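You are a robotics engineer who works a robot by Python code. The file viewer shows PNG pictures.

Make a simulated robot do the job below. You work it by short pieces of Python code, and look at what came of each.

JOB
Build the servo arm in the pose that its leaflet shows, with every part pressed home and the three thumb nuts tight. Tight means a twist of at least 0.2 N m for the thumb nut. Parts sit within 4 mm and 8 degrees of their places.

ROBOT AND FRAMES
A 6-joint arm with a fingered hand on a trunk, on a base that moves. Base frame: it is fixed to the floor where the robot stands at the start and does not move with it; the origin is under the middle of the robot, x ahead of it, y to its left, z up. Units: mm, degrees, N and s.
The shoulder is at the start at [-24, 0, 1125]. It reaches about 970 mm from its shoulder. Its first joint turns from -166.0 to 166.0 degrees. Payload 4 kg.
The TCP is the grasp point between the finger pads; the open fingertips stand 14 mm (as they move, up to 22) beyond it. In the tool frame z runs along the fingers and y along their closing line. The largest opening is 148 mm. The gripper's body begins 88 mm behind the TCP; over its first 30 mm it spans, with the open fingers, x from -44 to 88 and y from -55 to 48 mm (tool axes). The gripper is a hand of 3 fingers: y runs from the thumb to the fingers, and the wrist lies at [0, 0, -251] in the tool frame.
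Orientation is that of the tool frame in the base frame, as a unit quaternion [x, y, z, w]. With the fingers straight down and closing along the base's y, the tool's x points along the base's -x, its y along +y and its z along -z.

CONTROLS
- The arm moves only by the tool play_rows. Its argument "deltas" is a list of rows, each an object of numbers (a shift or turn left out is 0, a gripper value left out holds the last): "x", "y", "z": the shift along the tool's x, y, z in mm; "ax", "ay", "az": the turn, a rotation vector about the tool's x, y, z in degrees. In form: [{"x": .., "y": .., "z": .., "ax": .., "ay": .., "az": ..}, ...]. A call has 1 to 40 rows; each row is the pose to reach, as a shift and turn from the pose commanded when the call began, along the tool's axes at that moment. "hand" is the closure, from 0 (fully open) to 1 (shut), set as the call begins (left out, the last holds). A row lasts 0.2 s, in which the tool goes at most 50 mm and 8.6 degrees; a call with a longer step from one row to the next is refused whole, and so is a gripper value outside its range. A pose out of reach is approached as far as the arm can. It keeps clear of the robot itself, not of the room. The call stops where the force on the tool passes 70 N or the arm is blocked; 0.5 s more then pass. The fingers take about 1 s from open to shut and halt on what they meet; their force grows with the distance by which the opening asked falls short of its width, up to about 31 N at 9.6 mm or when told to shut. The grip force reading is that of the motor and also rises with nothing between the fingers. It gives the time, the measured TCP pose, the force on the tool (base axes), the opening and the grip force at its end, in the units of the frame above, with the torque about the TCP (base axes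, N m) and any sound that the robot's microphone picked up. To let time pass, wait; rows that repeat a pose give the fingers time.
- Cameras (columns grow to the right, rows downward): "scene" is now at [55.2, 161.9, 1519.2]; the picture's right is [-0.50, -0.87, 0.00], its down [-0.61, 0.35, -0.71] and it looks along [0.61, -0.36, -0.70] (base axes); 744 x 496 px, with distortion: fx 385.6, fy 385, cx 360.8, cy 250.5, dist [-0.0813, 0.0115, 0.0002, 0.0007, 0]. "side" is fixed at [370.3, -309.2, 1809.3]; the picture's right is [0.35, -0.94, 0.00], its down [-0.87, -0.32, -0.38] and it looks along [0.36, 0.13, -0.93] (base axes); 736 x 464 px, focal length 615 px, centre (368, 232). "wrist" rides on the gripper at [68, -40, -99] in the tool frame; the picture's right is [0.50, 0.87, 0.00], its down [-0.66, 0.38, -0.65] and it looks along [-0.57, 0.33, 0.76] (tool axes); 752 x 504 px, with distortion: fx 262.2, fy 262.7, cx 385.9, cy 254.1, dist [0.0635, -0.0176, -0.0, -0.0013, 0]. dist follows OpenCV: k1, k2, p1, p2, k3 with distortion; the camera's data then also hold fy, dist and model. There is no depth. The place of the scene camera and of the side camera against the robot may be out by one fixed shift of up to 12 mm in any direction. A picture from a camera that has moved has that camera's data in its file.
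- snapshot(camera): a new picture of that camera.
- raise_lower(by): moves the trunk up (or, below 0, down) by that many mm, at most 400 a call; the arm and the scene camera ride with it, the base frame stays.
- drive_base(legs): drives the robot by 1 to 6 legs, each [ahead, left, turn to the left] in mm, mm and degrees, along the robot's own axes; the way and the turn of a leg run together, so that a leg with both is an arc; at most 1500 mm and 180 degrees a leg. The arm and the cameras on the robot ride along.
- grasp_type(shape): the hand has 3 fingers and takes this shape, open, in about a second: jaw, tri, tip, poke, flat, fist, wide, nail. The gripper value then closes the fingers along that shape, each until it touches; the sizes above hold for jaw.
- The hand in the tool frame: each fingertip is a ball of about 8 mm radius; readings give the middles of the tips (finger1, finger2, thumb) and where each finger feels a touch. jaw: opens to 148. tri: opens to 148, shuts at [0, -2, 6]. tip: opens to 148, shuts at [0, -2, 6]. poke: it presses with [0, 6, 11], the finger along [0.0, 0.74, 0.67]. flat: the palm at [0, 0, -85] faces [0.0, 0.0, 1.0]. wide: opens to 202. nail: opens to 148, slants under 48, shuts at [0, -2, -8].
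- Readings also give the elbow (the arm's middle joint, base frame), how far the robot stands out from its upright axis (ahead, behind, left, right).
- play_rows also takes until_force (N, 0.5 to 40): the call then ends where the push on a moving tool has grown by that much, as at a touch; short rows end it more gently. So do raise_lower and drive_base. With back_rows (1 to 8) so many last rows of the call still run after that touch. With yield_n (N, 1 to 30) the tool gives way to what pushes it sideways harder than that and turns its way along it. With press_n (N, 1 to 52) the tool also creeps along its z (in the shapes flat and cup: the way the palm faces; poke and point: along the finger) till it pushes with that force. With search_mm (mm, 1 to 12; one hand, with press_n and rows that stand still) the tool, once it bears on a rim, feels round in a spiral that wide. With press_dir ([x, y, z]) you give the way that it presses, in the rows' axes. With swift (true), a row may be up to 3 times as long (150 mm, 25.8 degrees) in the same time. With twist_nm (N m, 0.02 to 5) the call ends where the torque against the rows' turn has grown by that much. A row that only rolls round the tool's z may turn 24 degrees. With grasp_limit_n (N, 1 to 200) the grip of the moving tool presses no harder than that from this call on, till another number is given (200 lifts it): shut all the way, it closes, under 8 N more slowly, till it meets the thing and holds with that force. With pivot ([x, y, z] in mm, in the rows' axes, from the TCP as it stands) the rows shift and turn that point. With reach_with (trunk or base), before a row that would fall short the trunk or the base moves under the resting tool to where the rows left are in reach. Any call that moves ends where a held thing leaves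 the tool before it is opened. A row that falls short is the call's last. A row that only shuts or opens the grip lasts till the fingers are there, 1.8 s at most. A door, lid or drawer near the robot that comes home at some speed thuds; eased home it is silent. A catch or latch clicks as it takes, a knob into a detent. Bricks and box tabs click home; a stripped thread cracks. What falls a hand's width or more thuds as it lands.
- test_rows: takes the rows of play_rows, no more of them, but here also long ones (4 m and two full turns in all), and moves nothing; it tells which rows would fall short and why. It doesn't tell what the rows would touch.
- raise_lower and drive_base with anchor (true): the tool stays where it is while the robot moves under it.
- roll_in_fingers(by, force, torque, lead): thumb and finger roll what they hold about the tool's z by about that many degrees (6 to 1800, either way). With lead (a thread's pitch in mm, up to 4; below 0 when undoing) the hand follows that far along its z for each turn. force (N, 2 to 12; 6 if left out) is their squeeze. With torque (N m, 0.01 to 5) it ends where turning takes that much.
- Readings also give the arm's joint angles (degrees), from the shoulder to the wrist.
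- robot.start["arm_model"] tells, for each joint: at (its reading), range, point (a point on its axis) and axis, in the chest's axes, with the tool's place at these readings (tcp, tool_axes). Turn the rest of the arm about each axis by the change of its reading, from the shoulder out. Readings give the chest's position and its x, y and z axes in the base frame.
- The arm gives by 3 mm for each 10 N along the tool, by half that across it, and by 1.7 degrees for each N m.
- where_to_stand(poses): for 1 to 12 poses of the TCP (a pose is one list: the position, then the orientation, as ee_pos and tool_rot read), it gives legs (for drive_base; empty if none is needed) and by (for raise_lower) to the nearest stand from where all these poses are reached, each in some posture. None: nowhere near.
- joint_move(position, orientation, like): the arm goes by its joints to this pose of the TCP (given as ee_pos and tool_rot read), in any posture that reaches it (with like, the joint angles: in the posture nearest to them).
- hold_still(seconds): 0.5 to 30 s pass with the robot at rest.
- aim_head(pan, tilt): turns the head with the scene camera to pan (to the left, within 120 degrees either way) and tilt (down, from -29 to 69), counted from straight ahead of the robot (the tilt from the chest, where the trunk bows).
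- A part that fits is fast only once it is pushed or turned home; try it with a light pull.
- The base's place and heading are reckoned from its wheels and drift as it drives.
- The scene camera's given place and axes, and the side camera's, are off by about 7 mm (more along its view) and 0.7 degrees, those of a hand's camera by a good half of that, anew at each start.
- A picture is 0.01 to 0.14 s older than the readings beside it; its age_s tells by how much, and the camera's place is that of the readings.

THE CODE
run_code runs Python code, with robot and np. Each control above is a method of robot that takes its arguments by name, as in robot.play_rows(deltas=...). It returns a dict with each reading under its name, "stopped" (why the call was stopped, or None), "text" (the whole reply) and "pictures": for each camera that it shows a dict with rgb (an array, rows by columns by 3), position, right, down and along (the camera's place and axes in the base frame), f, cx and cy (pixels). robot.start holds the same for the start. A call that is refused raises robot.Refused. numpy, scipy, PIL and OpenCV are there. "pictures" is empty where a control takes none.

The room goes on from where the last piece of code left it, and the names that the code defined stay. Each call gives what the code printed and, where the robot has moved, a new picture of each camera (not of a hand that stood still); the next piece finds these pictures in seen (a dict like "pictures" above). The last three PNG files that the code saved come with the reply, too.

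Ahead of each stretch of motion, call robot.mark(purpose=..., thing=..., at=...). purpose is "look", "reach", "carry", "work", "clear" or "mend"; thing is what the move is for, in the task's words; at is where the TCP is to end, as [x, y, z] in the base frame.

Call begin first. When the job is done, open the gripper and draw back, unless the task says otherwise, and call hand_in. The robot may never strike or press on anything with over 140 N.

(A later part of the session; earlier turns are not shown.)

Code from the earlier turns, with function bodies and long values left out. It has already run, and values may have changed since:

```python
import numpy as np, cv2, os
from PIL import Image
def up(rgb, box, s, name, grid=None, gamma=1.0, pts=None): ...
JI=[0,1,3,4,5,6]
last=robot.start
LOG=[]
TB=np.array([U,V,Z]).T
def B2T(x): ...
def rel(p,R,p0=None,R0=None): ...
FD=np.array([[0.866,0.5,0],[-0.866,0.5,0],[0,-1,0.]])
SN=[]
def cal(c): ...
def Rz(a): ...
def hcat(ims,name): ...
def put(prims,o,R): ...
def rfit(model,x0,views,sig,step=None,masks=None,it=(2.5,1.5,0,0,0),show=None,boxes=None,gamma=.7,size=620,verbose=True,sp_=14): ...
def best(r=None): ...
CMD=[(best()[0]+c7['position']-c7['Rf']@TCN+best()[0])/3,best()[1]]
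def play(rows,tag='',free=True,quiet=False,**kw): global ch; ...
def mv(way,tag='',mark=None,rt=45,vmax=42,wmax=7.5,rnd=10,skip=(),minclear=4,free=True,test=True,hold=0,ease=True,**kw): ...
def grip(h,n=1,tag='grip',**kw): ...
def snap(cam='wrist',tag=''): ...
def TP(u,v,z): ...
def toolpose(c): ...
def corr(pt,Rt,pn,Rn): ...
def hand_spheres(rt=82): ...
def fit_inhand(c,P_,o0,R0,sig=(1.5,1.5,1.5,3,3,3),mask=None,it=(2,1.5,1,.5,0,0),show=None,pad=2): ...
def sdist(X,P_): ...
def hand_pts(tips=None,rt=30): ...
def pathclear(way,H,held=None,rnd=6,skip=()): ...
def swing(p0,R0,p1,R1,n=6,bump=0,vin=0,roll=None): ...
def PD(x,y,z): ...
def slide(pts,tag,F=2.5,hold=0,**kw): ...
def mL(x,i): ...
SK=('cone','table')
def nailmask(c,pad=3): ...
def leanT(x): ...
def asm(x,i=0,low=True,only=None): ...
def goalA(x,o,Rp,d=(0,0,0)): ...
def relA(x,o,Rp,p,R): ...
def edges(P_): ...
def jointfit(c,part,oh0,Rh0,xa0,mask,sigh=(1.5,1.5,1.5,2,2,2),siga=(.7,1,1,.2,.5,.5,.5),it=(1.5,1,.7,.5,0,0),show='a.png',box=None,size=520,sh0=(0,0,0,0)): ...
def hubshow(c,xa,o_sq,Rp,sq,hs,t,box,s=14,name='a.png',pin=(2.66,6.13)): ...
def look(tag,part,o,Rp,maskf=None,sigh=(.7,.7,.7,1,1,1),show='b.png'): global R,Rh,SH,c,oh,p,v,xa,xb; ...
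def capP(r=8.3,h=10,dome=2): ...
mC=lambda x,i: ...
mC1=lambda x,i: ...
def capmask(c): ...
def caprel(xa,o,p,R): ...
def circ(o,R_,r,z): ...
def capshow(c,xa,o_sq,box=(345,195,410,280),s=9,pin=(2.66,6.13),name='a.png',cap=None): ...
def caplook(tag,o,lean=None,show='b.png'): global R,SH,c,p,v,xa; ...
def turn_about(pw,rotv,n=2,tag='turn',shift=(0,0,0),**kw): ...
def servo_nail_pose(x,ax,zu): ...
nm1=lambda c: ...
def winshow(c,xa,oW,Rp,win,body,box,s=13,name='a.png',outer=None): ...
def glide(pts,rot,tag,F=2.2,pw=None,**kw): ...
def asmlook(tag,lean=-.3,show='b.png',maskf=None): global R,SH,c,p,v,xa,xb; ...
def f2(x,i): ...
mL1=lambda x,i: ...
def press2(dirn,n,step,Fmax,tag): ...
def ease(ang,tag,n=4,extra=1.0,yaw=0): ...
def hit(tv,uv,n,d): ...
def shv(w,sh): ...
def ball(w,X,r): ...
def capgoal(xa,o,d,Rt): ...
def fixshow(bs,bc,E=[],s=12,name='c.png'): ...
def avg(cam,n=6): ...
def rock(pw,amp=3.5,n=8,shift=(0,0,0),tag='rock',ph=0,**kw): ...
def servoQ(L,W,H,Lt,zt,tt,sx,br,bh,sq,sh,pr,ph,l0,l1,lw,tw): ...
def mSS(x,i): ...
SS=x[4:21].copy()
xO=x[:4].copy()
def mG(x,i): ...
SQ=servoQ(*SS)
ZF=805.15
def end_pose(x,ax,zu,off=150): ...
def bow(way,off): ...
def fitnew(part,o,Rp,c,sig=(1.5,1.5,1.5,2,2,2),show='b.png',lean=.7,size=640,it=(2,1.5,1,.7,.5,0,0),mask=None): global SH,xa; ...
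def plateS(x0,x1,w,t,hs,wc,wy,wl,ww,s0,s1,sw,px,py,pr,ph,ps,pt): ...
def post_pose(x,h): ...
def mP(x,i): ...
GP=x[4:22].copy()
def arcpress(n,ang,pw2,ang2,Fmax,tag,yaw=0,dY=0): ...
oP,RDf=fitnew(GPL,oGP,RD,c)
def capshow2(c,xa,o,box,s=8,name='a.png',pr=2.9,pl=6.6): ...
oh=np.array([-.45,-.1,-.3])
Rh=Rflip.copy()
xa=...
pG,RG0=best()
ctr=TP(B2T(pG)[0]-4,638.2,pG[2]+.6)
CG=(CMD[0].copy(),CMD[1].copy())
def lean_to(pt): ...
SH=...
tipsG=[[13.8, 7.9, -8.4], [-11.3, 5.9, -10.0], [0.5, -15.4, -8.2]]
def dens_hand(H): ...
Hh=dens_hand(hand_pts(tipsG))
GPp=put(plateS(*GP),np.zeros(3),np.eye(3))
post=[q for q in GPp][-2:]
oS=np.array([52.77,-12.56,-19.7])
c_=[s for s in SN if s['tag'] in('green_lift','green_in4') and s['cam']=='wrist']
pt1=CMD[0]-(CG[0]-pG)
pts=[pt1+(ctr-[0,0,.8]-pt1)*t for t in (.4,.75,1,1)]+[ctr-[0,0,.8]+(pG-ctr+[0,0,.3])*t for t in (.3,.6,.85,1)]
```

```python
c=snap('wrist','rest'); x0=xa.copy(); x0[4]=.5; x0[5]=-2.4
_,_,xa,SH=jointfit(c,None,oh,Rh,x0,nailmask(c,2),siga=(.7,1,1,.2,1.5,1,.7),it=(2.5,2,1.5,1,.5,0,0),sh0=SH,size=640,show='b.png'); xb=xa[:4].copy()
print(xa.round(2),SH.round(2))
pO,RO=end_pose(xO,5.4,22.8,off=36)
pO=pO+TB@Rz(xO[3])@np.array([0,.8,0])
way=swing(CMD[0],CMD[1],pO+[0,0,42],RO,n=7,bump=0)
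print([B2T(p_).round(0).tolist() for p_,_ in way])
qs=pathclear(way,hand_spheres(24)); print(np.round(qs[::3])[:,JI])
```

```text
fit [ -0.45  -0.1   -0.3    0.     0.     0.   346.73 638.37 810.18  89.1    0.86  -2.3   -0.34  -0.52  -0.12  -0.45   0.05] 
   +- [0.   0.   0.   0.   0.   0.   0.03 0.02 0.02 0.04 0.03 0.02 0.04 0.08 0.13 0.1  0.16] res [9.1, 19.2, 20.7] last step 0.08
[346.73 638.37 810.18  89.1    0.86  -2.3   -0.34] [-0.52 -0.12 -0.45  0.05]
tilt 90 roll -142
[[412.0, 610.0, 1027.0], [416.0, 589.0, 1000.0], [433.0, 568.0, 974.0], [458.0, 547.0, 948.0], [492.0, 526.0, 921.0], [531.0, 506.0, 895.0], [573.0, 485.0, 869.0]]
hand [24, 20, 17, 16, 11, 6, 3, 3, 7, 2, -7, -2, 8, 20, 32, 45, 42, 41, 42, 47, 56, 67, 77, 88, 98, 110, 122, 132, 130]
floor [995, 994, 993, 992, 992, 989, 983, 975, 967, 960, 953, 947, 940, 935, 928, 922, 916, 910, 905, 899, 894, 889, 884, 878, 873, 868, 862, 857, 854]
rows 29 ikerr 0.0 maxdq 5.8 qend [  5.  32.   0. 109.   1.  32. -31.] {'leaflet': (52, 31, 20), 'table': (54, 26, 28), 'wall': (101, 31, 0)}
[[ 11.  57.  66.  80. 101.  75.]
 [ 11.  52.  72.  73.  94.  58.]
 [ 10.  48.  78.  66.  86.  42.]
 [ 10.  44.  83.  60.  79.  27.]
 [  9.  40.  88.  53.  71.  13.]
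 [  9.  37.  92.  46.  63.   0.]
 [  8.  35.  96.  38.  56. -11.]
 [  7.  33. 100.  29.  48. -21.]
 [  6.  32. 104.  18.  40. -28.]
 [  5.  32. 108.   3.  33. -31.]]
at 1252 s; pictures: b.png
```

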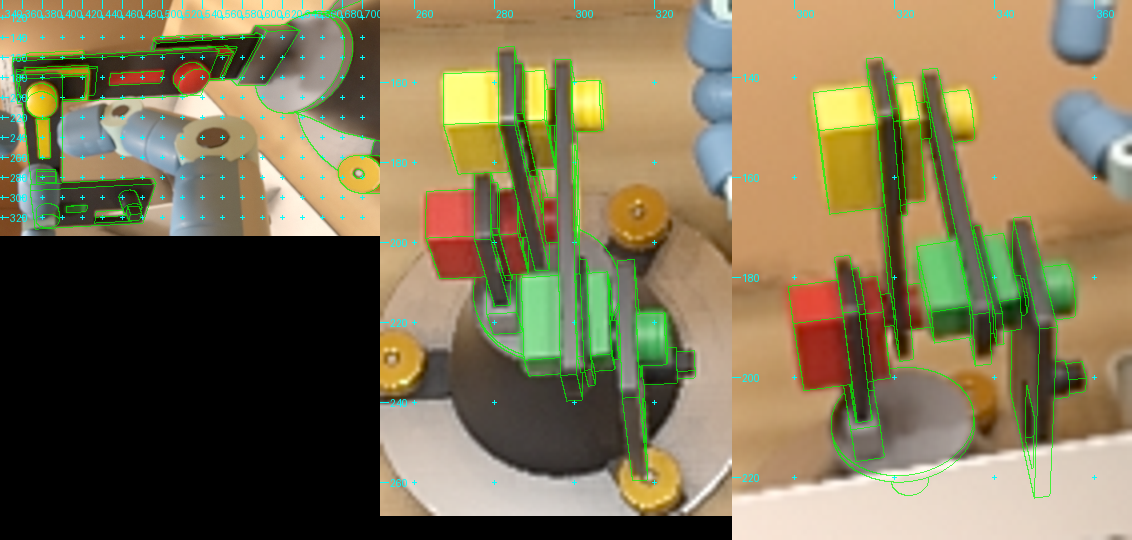

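```python
way=bow(swing(CMD[0],CMD[1],pO+[0,0,42],RO,n=7,bump=0),[62,0,8])
qs=pathclear(way,hand_spheres(24))
r=mv(way,'to_orange',mark=('reach','orange servo'),rt=24,hand=.80,skip=SK,rnd=8)
c=snap('wrist'); v=cal(c)
fO=lambda x,i:put(SQ,TP(x[0],x[1],ZF),TB@Rz(x[2]))
xo=rfit(fO,np.r_[xO[0],xO[1],xO[3]],[v],[3,3,4],step=[.25,.25,.4],masks=[nailmask(c,2)],it=(2.5,2,1.5,1,.5,0,0),show='a.png',size=700)
```

```text
tilt 90 roll -142
hand [28, 31, 33, 34, 32, 34, 40, 45, 44, 46, 50, 56, 63, 72, 81, 92, 100, 96, 94, 94, 97, 101, 108, 112, 117, 122, 130, 134, 130]
floor [995, 995, 995, 995, 995, 994, 988, 981, 974, 967, 960, 954, 948, 943, 936, 930, 924, 918, 912, 906, 900, 894, 888, 882, 876, 870, 863, 857, 854]
rows 29 ikerr 0.0 maxdq 5.7 qend [  5.  32.   0. 109.   1.  32. -31.] {'leaflet': (88, 31, 23), 'table': (54, 26, 28), 'wall': (101, 31, 0)}
[to_orange] t=1257.4 T [572.58 486.67 869.52] dev [-0.85  1.95  0.57] F(T) [ 0.7 -0.3 -1.1] M(T) [0.01 0.   0.01] open 27.9 grip 0.1 q [  5  32 108   2  32 -32]
fit [579.81 483.68 165.85] 
   +- [0.04 0.03 0.13] res [7.4] last step 0.07
at 1257 s; pictures: scene, wrist, side, a.png
```

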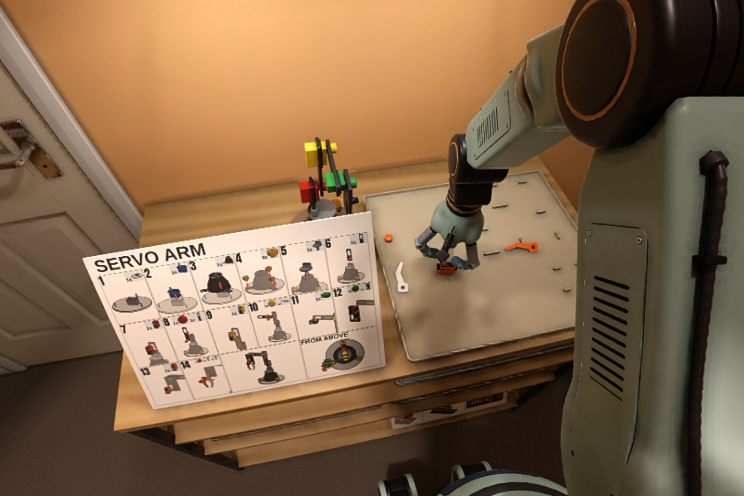

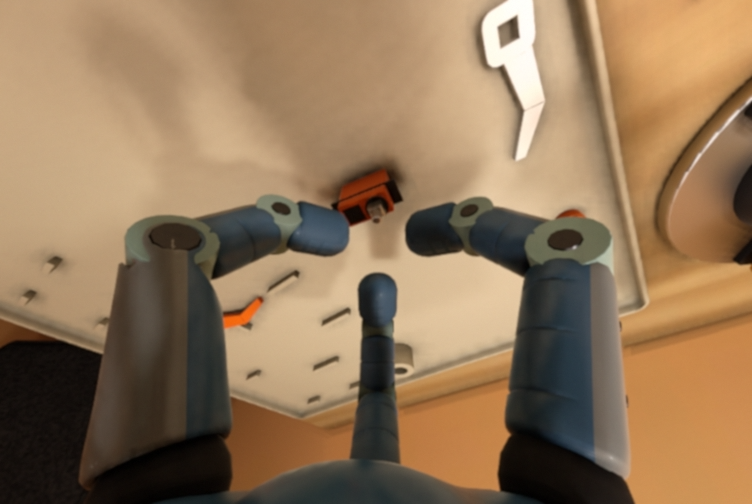

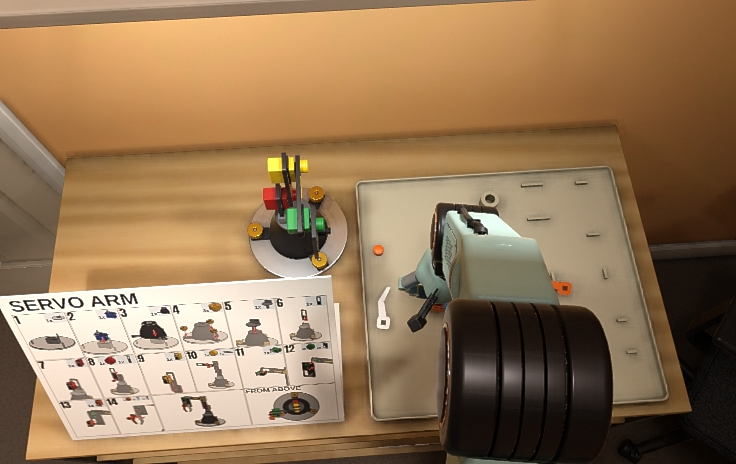

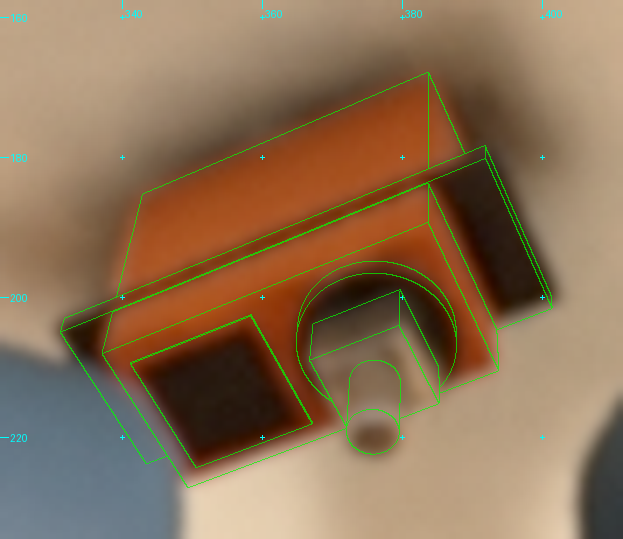

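```python
cWF=c
xO=np.r_[xo[0],xo[1],0,xo[2]]
pO,RO=end_pose(xO,5.4,22.8,off=36); pO=pO+TB@Rz(xO[3])@np.array([0,.8,0])
pn,Rn=toolpose(c); pc,Rc=corr(pO,RO,pn,Rn)
r=mv([(pc+[0,0,20],Rc),(pc,Rc)],'orange_down',mark=('reach','orange servo'),rt=24,skip=SK+('table',) if isinstance(SK,tuple) else SK,rnd=4,vmax=14,hold=1)
c=snap('wrist'); v=cal(c); p,R=toolpose(c); print(B2T(p-pO).round(2))
xo2=rfit(fO,xo,[v],[2,2,3],step=[.25,.25,.4],masks=[nailmask(c,2)],it=(2,1.5,1,.5,0,0),show='a.png',size=700)
print('TCP in servo frame',((TB@Rz(xo2[2])).T@(p-TP(xo2[0],xo2[1],ZF))).round(2))
```

```text
[orange_down] t=1258.7 T [574.26 483.15 827.5 ] dev [-0.92  0.6   0.58] F(T) [0.3 1.1 0. ] M(T) [-0.01  0.02  0.01] open 27.9 grip 0.0 q [  5  37 108   1  27 -31]
[-0.35 -1.06  0.74]
fit [579.91 484.53 165.5 ] 
   +- [0.03 0.03 0.13] res [7.0] last step 0.02
TCP in servo frame [ 5.35  2.79 22.54]
at 1259 s; pictures: scene, wrist, side, a.png
```

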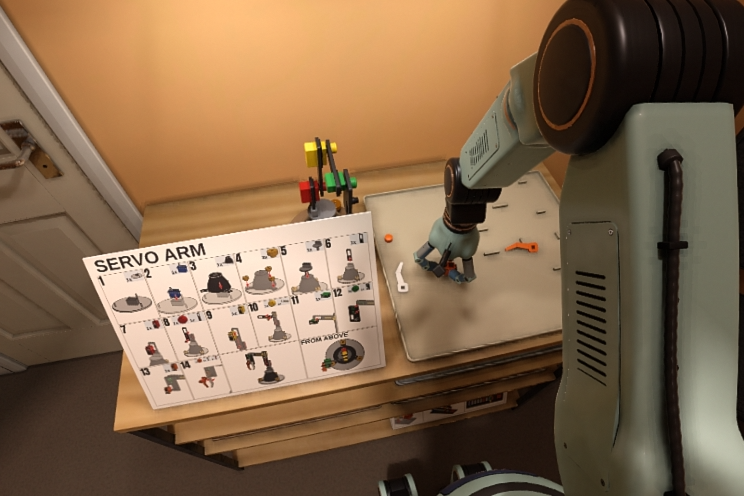

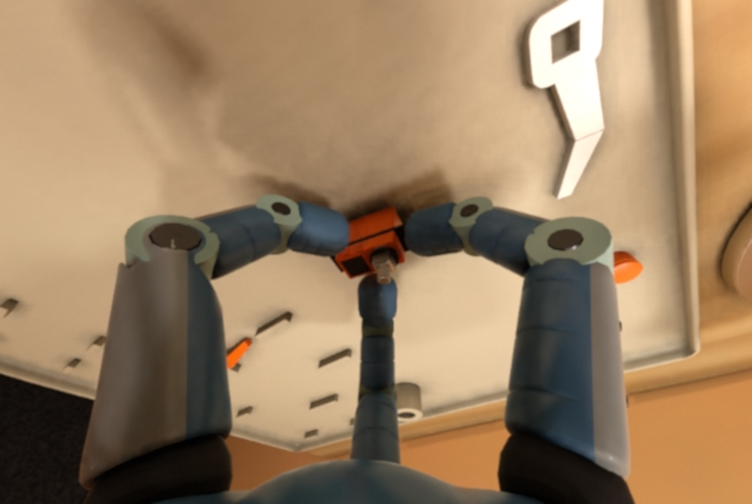

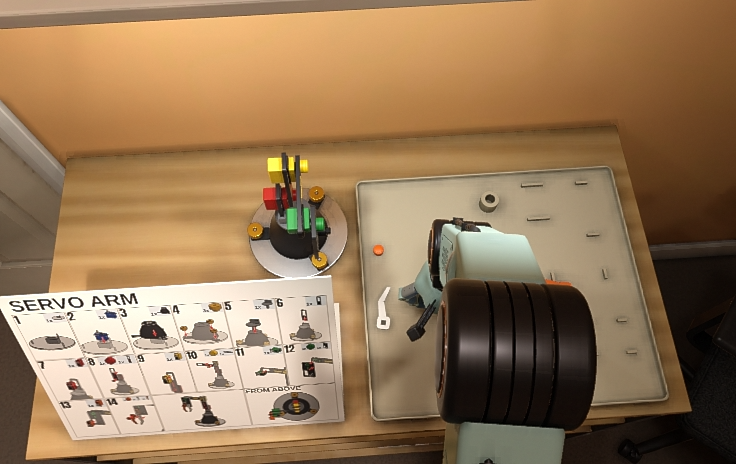

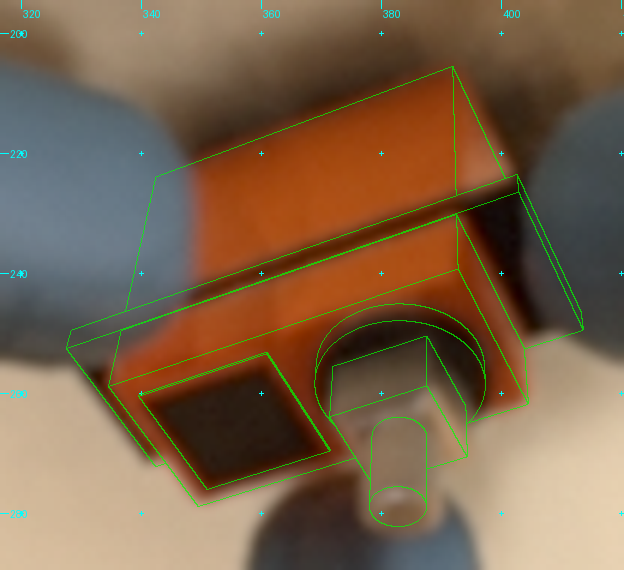

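```python
d_=TB@Rz(xo2[2])@np.array([0,-1.7,-1.7])
row=rel(CMD[0]+d_,CMD[1],*CMD)
r=play([row],'orange_shift',free=False,quiet=True)
r=grip(.97,1,'grip',grasp_limit_n=7)
c=snap('wrist'); p,R=toolpose(c)
oh0=R.T@(TP(xo2[0],xo2[1],ZF)-p); Rh0=R.T@TB@Rz(xo2[2])
oh,Rh=fit_inhand(c,SQ,oh0,Rh0,sig=(2,2,1,1,1,5),mask=nailmask(c,2),show='a.png')
print(oh.round(2),'TCP in servo',(-Rh.T@oh).round(2),'yaw',np.degrees(np.arctan2(Rh[1,0],Rh[0,0])).round(1),np.degrees(Rh[:2,2]).round(1))
```

```text
[grip] t=1260.2 T [575.07 484.32 825.59] dev [-0.26 -0.05  0.19] F(T) [ 0.7  0.5 -0.3] M(T) [-0.01 -0.04  0.03] open 19.3 grip 6.2 q [  5  37 108   1  27 -31]
   meanF(T) [-0.01  0.09  0.02]
   tips [[13.9, 7.4, -9.5], [-13.7, 9.5, -8.9], [0.2, -16.1, -9.5]] touch [[7.8, 8.3, -2.0], [-12.1, 2.2, -4.8], [-3.4, -11.0, -3.3]]
fit [-6.54 -2.05 19.74 -1.44  0.66 -6.39] 
   +- [0.29 0.21 0.29 0.43 0.4  0.42] res [11.0] last step 0.39
[-6.54 -2.05 19.74] TCP in servo [ 7.25  1.21 19.57] yaw 30.0 [-1.  -1.5]
at 1260 s; pictures: scene, wrist, side, a.png
```

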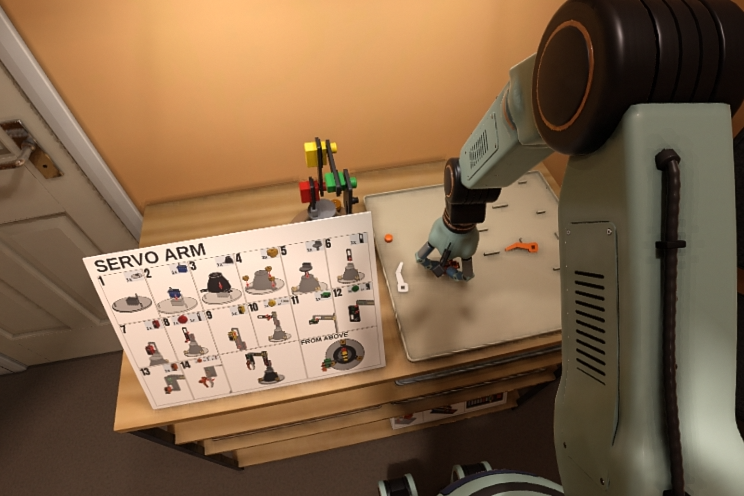

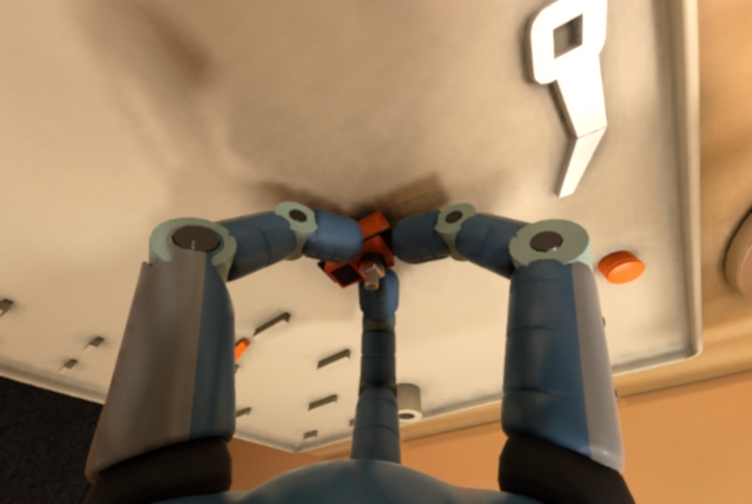

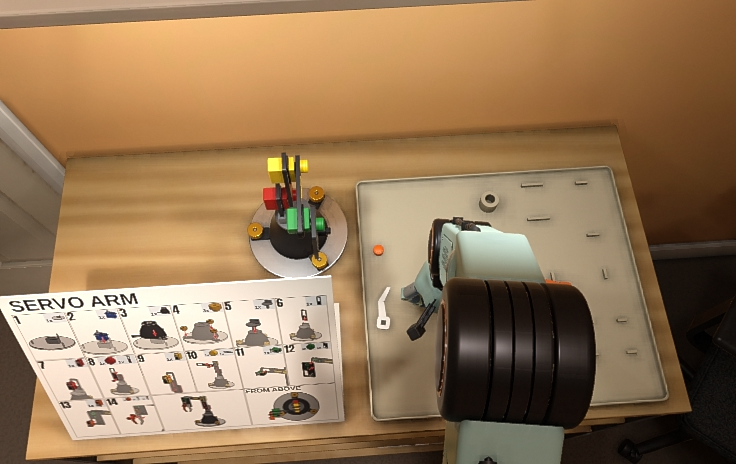

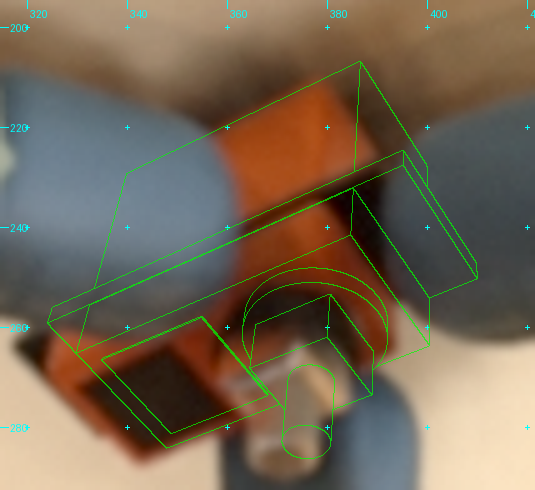

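```python
ims=[]
for yw,dx in ((-15,-3),(-22,-3),(-28,-2)):
    R0_=Rh0@Rz(yw); o0_=oh0+Rh0@np.array([dx,1,0])
    oh,Rh=fit_inhand(c,SQ,o0_,R0_,sig=(3,3,1,1,1,8),mask=nailmask(c,2),show='t.png',it=(3,2.5,2,1.5,1,.5,0,0))
    print(oh.round(2),'TCP in servo',(-Rh.T@oh).round(2),'yaw',np.degrees(np.arctan2(Rh[1,0],Rh[0,0])).round(1),np.degrees(Rh[:2,2]).round(1))
    ims.append(Image.open('t.png').copy())
hcat(ims,'a.png')
```

```text
fit [-6.92 -4.38 22.67 -0.93  0.94 -0.29] 
   +- [0.31 0.25 0.3  0.51 0.52 0.65] res [9.7] last step 0.54
[-6.92 -4.38 22.67] TCP in servo [ 8.37  2.72 22.44] yaw 51.1 [-1.2 -1.1]
fit [-6.9  -5.17 20.88 -0.32 -0.33 -8.28] 
   +- [0.37 0.27 0.39 0.54 0.51 0.59] res [10.2] last step 0.27
[-6.9  -5.17 20.88] TCP in servo [ 8.5   1.85 20.84] yaw 50.1 [ 0.1 -0.5]
fit [-4.85 -5.43 20.97 -0.53  0.51 -3.58] 
   +- [0.48 0.39 0.57 0.72 0.67 1.  ] res [10.6] last step 1.44
[-4.85 -5.43 20.97] TCP in servo [ 7.45  1.71 20.84] yaw 60.8 [-0.7 -0.7]
at 1260 s; pictures: t.png, a.png
```

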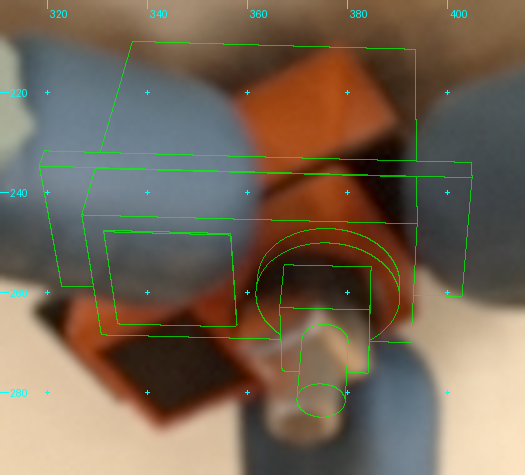

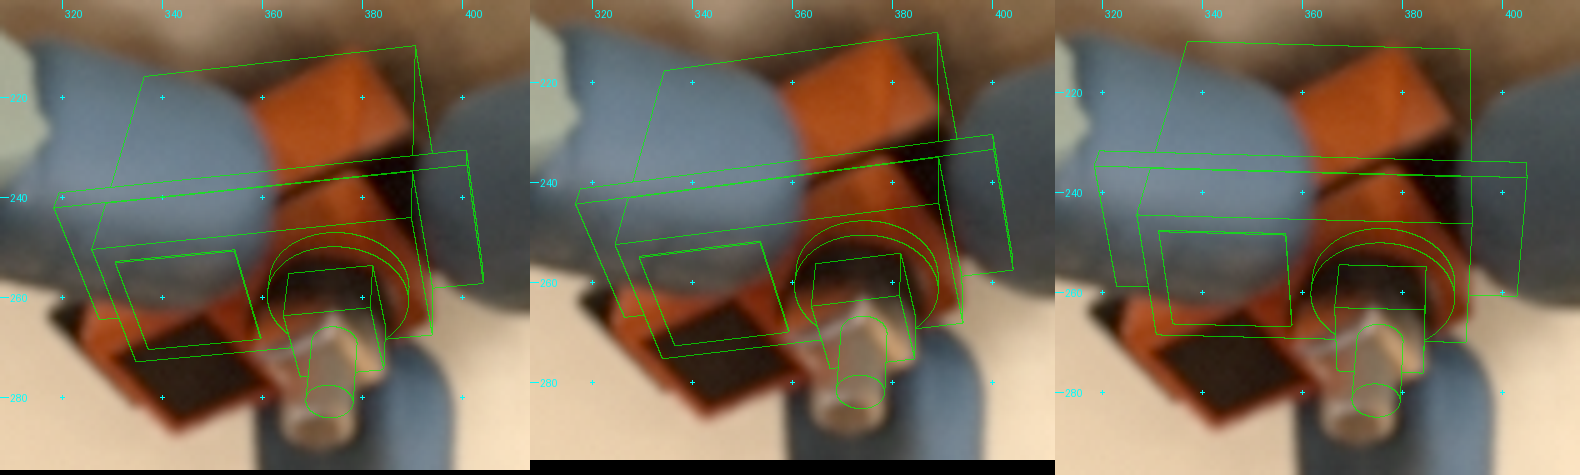

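```python
ims=[]
for yw,dx in ((6,-5),(10,-5),(14,-4)):
    R0_=Rh0@Rz(yw); o0_=oh0+Rh0@np.array([dx,-2,0])
    oh,Rh=fit_inhand(c,SQ,o0_,R0_,sig=(3,3,1,1,1,8),mask=nailmask(c,2),show='t.png',it=(3,2.5,2,1.5,1,.5,0,0))
    print(oh.round(2),'TCP in servo',(-Rh.T@oh).round(2),'yaw',np.degrees(np.arctan2(Rh[1,0],Rh[0,0])).round(1),np.degrees(Rh[:2,2]).round(1))
    ims.append(Image.open('t.png').copy())
hcat(ims,'a.png')
print('tips in servo frame',((np.array(last['fingertips'])-oh)@Rh).round(1),'touch',((np.array(last['touch'])-oh)@Rh).round(1))
```

```text
fit [-11.07  -4.65  19.2    0.46  -2.78  -0.29] 
   +- [0.09 0.07 0.09 0.18 0.14 0.13] res [6.3] last step 0.06
[-11.07  -4.65  19.2 ] TCP in servo [11.11  1.18 19.7 ] yaw 30.1 [2.6 0.3]
fit [-11.25  -4.73  19.35   0.62  -2.91   3.87] 
   +- [0.11 0.08 0.11 0.19 0.14 0.14] res [6.3] last step 0.1
[-11.25  -4.73  19.35] TCP in servo [11.21  1.29 19.9 ] yaw 30.3 [2.7 0.5]
fit [-10.83  -4.83  19.1    0.65  -2.49   7.77] 
   +- [0.1  0.08 0.09 0.21 0.15 0.17] res [6.9] last step 0.11
[-10.83  -4.83  19.1 ] TCP in servo [11.03  1.07 19.56] yaw 30.2 [2.3 0.6]
tips in servo frame [[ 26.4   1.6  29.7]
 [  3.6 -14.1  28. ]
 [  2.7  15.   28.9]] touch [[21.9 -2.2 22. ]
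 [ 1.5 -7.  23.9]
 [ 2.4  8.8 22.6]]
at 1260 s; pictures: t.png, a.png
```

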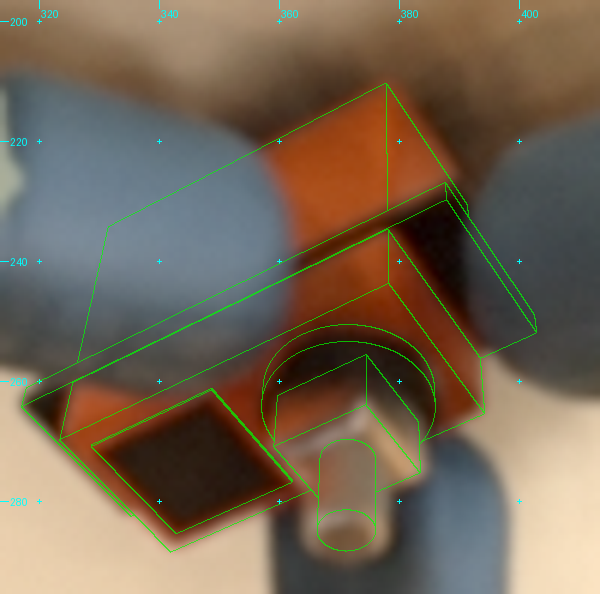

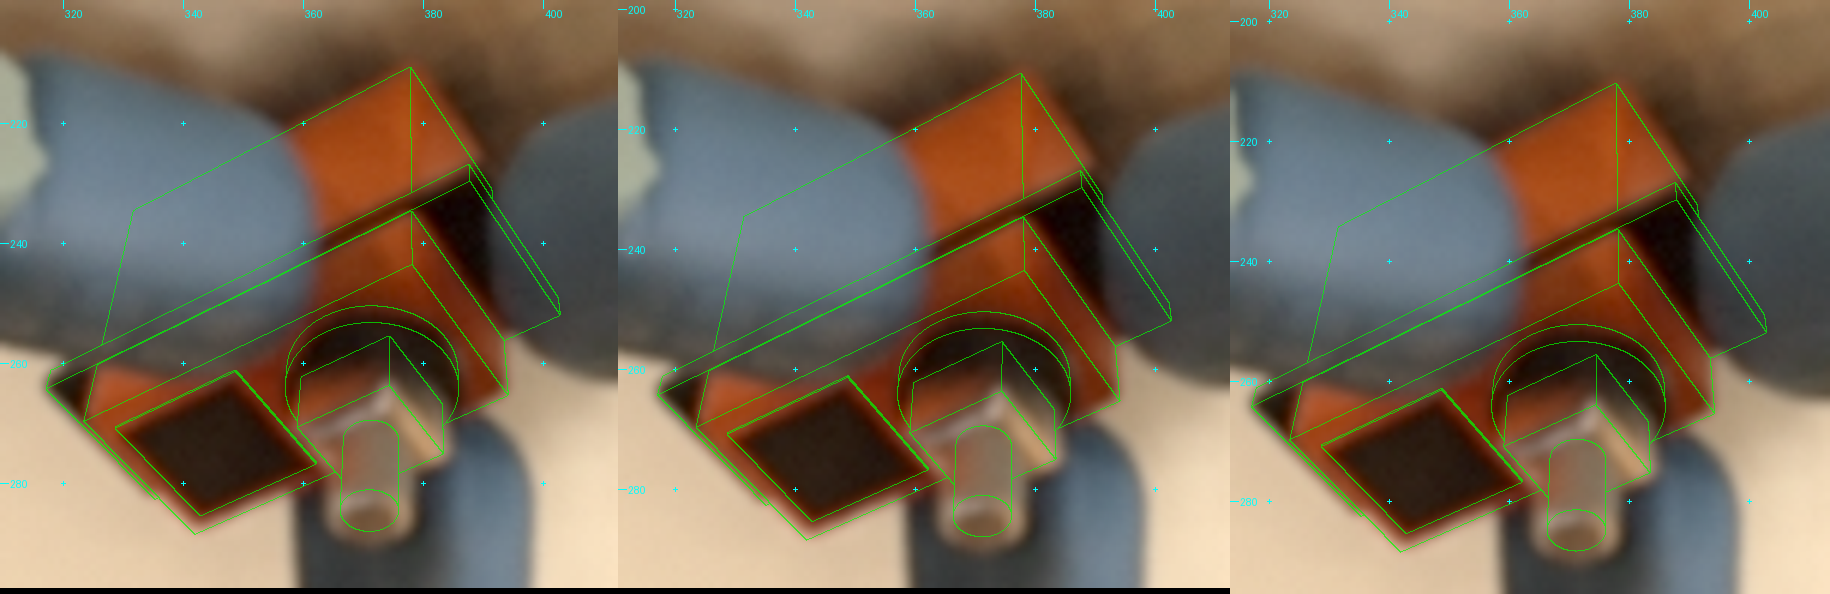

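```python
oh,Rh=fit_inhand(c,SQ,oh,Rh,sig=(1,1,1,1,1,2),mask=nailmask(c,2),it=(1,.5,0,0))
p,R=toolpose(c); ax_=R@Rh[:,0]; ay_=R@Rh[:,1]; ax_[2]=0; ay_[2]=0
d_=-5.7*ax_-0.8*ay_+[0,0,1.7]
robot.mark(purpose='mend',thing='orange servo',at=[float(x) for x in p+d_])
r=grip(.80,1,'open')
r=play([rel(CMD[0]+[0,0,1.7]+(d_-[0,0,1.7])*t,CMD[1],*CMD) for t in (.3,1)],'orange_shift',free=False)
c=snap('wrist'); v=cal(c); p2,R2=toolpose(c)
o_=B2T(p+R@oh); yw=np.degrees(np.arctan2(*B2T(R@Rh[:,0])[[1,0]]))
xo2=rfit(fO,np.r_[o_[0],o_[1],yw],[v],[2,2,3],step=[.25,.25,.4],masks=[nailmask(c,2)],it=(2,1.5,1,.5,0,0),show='a.png',size=700)
print('TCP in servo frame',((TB@Rz(xo2[2])).T@(p2-TP(xo2[0],xo2[1],ZF))).round(2))
oh_,Rh_=fit_inhand(c,SQ,R2.T@(TP(xo2[0],xo2[1],ZF)-p2),R2.T@TB@Rz(xo2[2]),sig=(2,2,2,.3,.3,2),mask=nailmask(c,2))
print('free height',(-Rh_.T@oh_).round(2))
```

```text
fit [-10.74  -4.82  18.84  -0.12  -0.31  -0.06] 
   +- [0.11 0.07 0.09 0.15 0.14 0.12] res [6.5] last step 0.02
[open] t=1261.2 T [575.12 484.63 826.11] dev [-0.21  0.26  0.71] F(T) [-0.6 -1.   0.5] M(T) [-0.04 -0.01  0.02] open 28.0 grip 0.0 q [  5  37 108   1  27 -31]
   meanF(T) [-0.07  0.1  -0.1 ]
   tips [[19.4, 11.1, -8.3], [-18.6, 10.9, -7.6], [-0.2, -21.6, -8.0]] touch None
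[orange_shift] t=1261.9 T [580.68 484.54 827.45] dev [-0.39  0.19  0.36] F(T) [-0.2  0.1 -0.1] M(T) [-0.01 -0.02 -0.03] open 28.5 grip 0.1 q [  6  37 108   1  28 -32]
fit [584.7  484.73 172.22] 
   +- [0.04 0.02 0.11] res [5.6] last step 0.02
TCP in servo frame [ 3.88  0.21 22.36]
fit [-3.12 -1.92 21.85  0.15 -0.36  0.45] 
   +- [0.1  0.07 0.1  0.15 0.15 0.14] res [5.7] last step 0.14
free height [ 3.63 -0.11 21.85]
at 1262 s; pictures: scene, wrist, side, a.png
```

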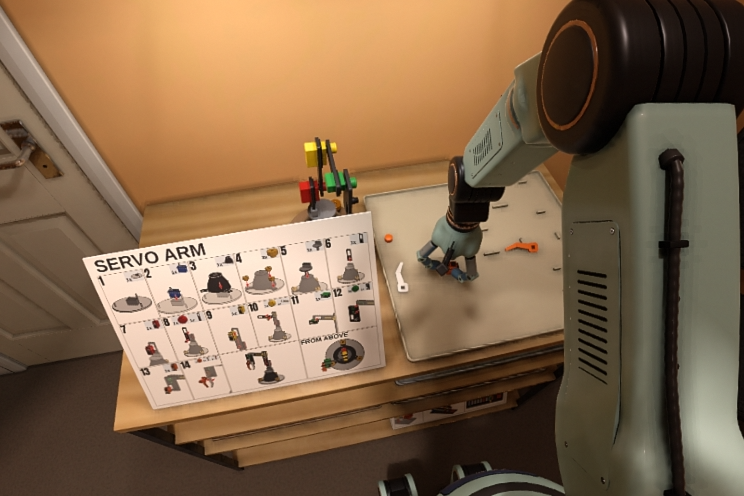

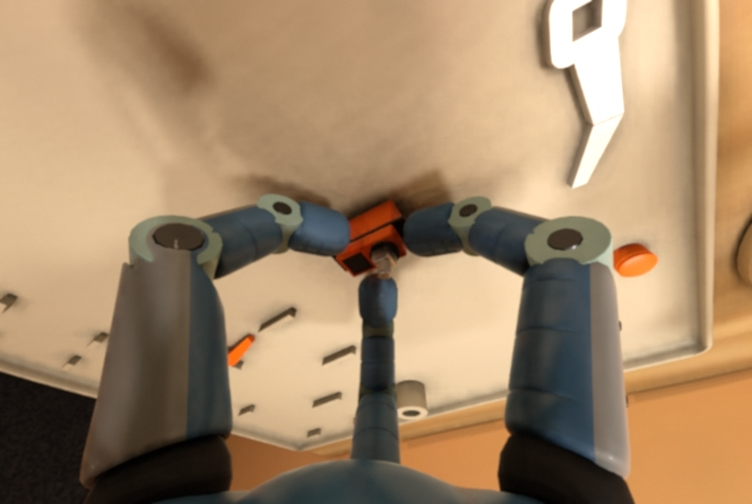

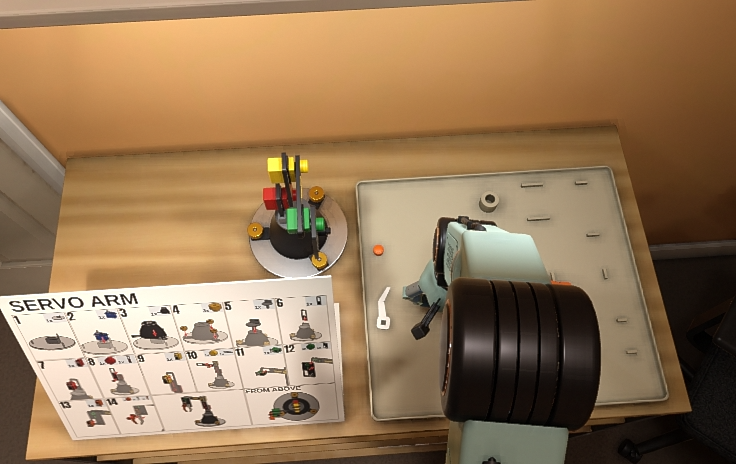

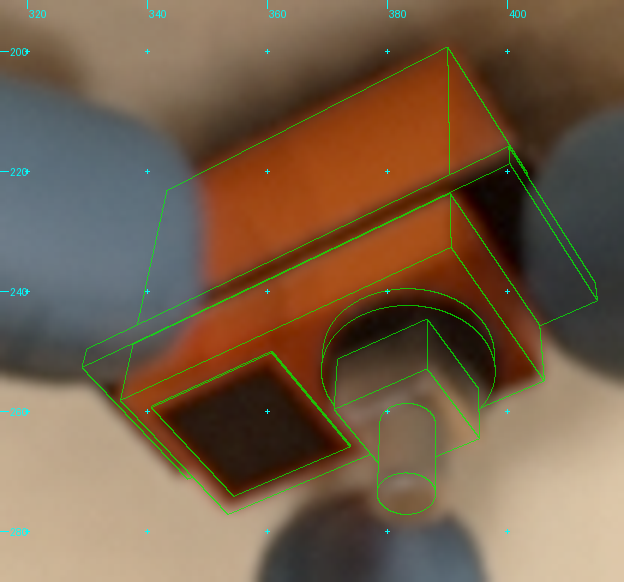

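```python
robot.mark(purpose='reach',thing='orange servo',at=[float(x) for x in best()[0]])
r=grip(.97,1,'grip',grasp_limit_n=7)
c=snap('wrist'); p,R=toolpose(c)
oh,Rh=fit_inhand(c,SQ,oh_+Rh_@[-1.5,0,0],Rh_,sig=(2,2,1,1,1,5),mask=nailmask(c,2),show='a.png',it=(2.5,2,1.5,1,.5,0,0))
def inh():
    print(oh.round(2),'TCP in part',(-Rh.T@oh).round(2),'yaw',np.degrees(np.arctan2(Rh[1,0],Rh[0,0])).round(1),np.degrees(Rh[:2,2]).round(1))
    print('tips in part frame',((np.array(last['fingertips'])-oh)@Rh).round(1).tolist(),'touch',[None if t is None else ((np.array(t)-oh)@Rh).round(1).tolist() for t in (last.get('touch') or [])])
inh()
```

```text
[grip] t=1262.9 T [580.36 484.03 827.34] dev [-0.72 -0.31  0.24] F(T) [ 0.2 -1.   0. ] M(T) [ 0.02 -0.01  0.02] open 18.2 grip 6.4 q [  6  37 108   1  28 -32]
   meanF(T) [-0.06  0.11  0.79]
   tips [[13.0, 7.9, -10.2], [-14.0, 9.0, -9.0], [-0.2, -16.2, -8.1]] touch [[8.9, 4.5, -7.8], [-10.9, 2.3, -5.1], [-3.6, -10.7, -3.7]]
fit [-6.63 -2.71 21.14  0.06  0.74  0.41] 
   +- [0.14 0.09 0.13 0.2  0.16 0.16] res [6.2] last step 0.07
[-6.63 -2.71 21.14] TCP in part [ 7.28  1.17 21.07] yaw 30.5 [-0.6  0.1]
tips in part frame [[22.6, 1.0, 31.1], [-0.1, -13.6, 30.2], [-1.0, 15.1, 29.2]] touch [[17.3, 1.9, 28.8], [-0.9, -6.3, 26.3], [-1.2, 8.6, 24.8]]
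at 1263 s; pictures: scene, wrist, side, a.png
```

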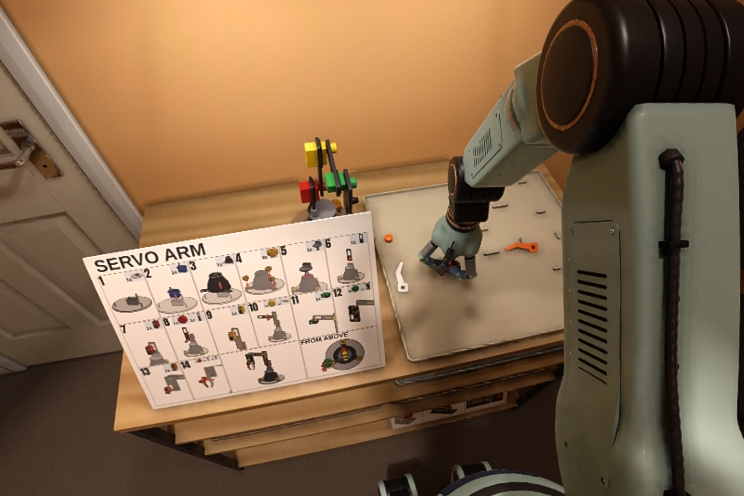

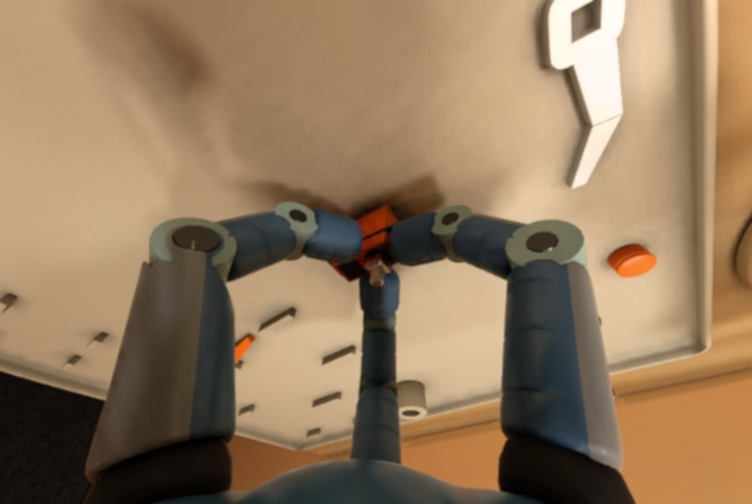

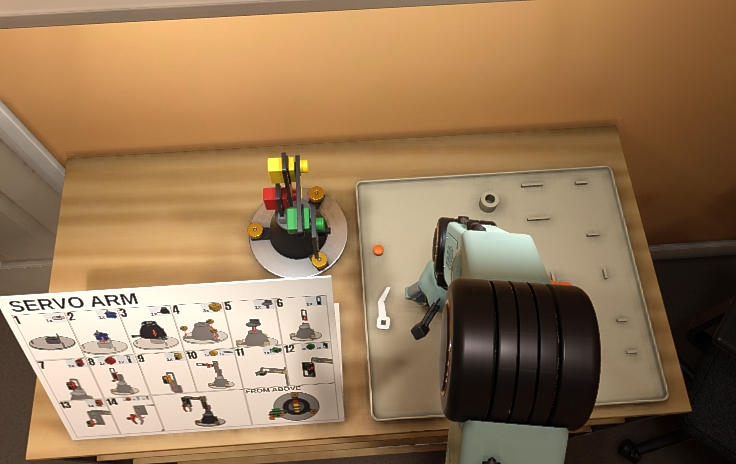

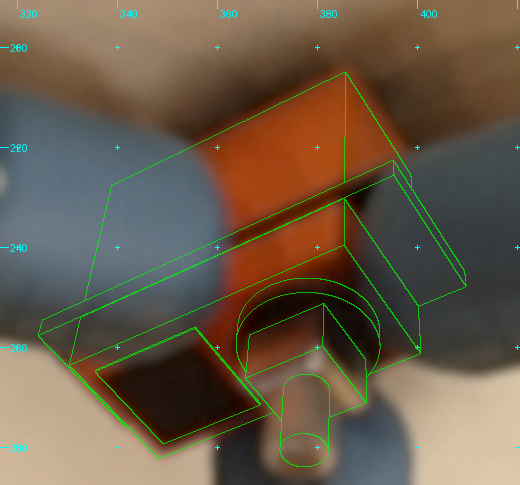

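```python
oS=oP+RDf@np.array([52.77,-12.56,-19.7]); oW=oP+RDf@np.array([52.77,-12.56,0])
pg,Rg=goalA(xa,oS,RDf,(0,-36,0)); print(B2T(pg))
p0,R0=CMD[0].copy(),CMD[1].copy()
way=[(p0+[0,0,12],R0),(p0+[0,0,35],R0)]+bow(swing(p0+[0,0,35],R0,pg+PD(0,-22,0),Rg,n=7),[45,10,10])+[(pg,Rg)]
qs=pathclear(way,hand_pts(last['fingertips']),held=put(SQ,oh,Rh)); print(np.round(qs[-1]))
r=mv(way,'orange_carry',mark=('carry','orange servo'),rt=18,skip=SK,rnd=8,hold=1)
print(r['fingertips'],r.get('touch'))
```

```text
[426.47 534.15 987.51]
tilt 93 roll 169
hand [130, 138, 142, 135, 127, 120, 113, 108, 103, 98, 95, 94, 94, 96, 100, 103, 102, 96, 89, 84, 79, 74, 70, 66, 62, 58, 55, 52, 49, 47, 46, 44, 42, 30, 21]
floor [842, 861, 869, 873, 877, 881, 884, 888, 892, 895, 899, 902, 905, 908, 911, 914, 917, 920, 923, 927, 931, 935, 939, 939, 939, 937, 935, 933, 931, 930, 929, 928, 922, 914, 914]
part [183, 185, 181, 176, 173, 169, 165, 162, 158, 154, 149, 142, 136, 130, 124, 118, 111, 104, 97, 90, 82, 74, 67, 61, 55, 51, 47, 43, 39, 36, 33, 31, 28, 20, 16]
part low [821, 840, 846, 850, 854, 858, 862, 866, 870, 875, 879, 884, 889, 894, 900, 905, 911, 915, 919, 923, 926, 930, 934, 938, 942, 946, 950, 954, 958, 961, 964, 968, 971, 974, 974]
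rows 35 ikerr 0.0 maxdq 4.9 qend [ 15.  56.   0.  87.  77. 102.  85.] {'leaflet': (53, 15, 34), 'table': (27, 8, 0), 'wall': (196, 31, 28)}
[ 15.  56.   0.  87.  77. 102.  85.]
[orange_carry] t=1269.1 T [426.48 533.99 987.98] dev [ 0.01 -0.16  0.48] F(T) [ 0.3 -0.1  0.5] M(T) [-0.01  0.    0.  ] open 16.5 grip 4.9 q [ 14  56  87  77 103  85]
[[12.7, 7.1, -9.7], [-15.0, 8.2, -7.4], [-0.3, -16.1, -8.1]] [[6.9, 3.7, -7.8], [-12.1, 3.1, -4.4], [-4.9, -10.9, -3.8]]
at 1269 s; pictures: scene, wrist, side
```

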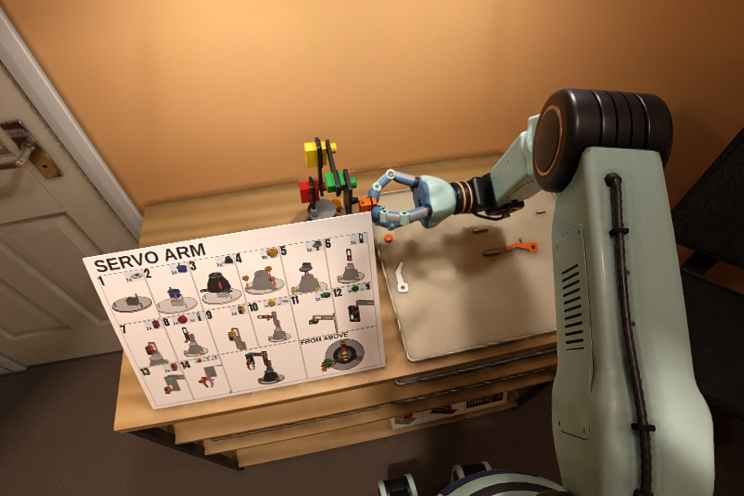

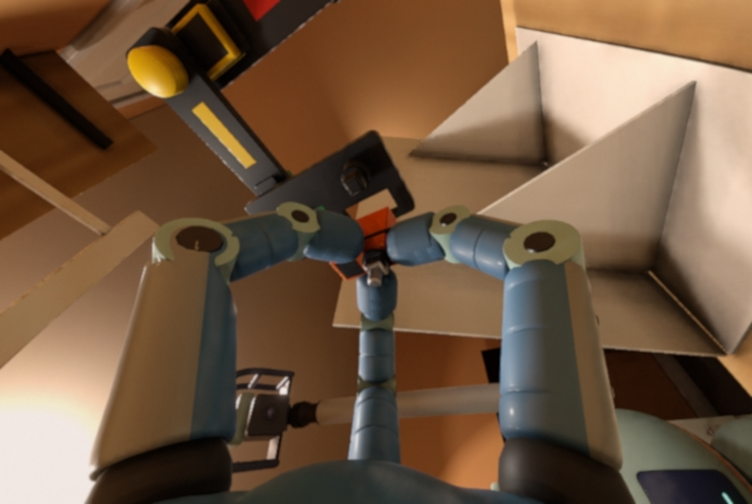

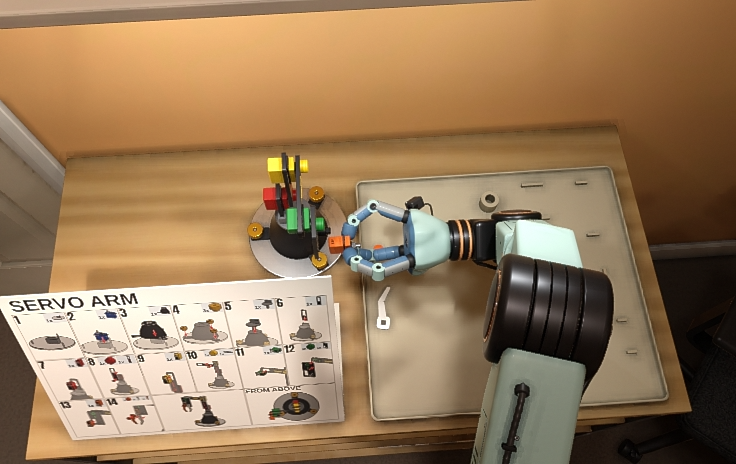

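```python
c=snap('wrist'); oh,Rh=fit_inhand(c,SQ,oh,Rh,sig=(1.5,1.5,1,3,3,3),mask=nailmask(c,2),it=(2,1.5,1,.5,0,0)); inh()
e,a=look('orange_pre',SQ,oS,RDf,maskf=nm1)
inh(); print(xa.round(2))
winshow(c,xa,oW,RDf,(30.56,15.65),(29.6,14.7),(325,150,425,295),s=7,outer=(-64.7,24.9,-11.85,36.97))
fixshow((300,205,365,275),(335,165,395,230),s=12)
```

```text
fit [-6.58 -2.09 21.38 -2.22  1.63  1.8 ] 
   +- [0.23 0.13 0.18 0.31 0.35 0.32] res [11.0] last step 0.1
[-6.58 -2.09 21.38] TCP in part [ 7.81  1.5  21.02] yaw 32.2 [-2.2 -2.2]
tips in part frame [[22.8, 2.2, 29.9], [-0.1, -13.5, 28.7], [-0.6, 14.9, 29.7]] touch [[16.0, 2.0, 28.4], [-0.5, -7.6, 25.8], [-1.9, 8.1, 25.4]]
fit [ -5.56  -2.37  20.06  -0.29  -0.1    0.42 347.29 637.99 810.79  89.34   1.19  -2.09  -0.37  -2.01   0.21  -2.11   0.63] 
   +- [0.11 0.08 0.12 0.19 0.19 0.21 0.05 0.03 0.03 0.08 0.02 0.02 0.08 0.08 0.11 0.1  0.15] res [8.7, 19.4, 21.9] last step 0.11
part minus seat (XYZ) [ -0.01 -35.99  -1.3 ] turn [-2.7  1.9  1.4]
[-5.56 -2.37 20.06] TCP in part [ 7.05  0.68 19.71] yaw 32.6 [-2.1 -2.5]
tips in part frame [[22.1, 1.4, 28.6], [-0.7, -14.4, 27.3], [-1.4, 13.9, 28.5]] touch [[15.3, 1.2, 27.1], [-1.2, -8.5, 24.4], [-2.7, 7.1, 24.2]]
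[347.29 637.99 810.79  89.34   1.19  -2.09  -0.37]
at 1269 s; pictures: b.png, a.png, c.png
```

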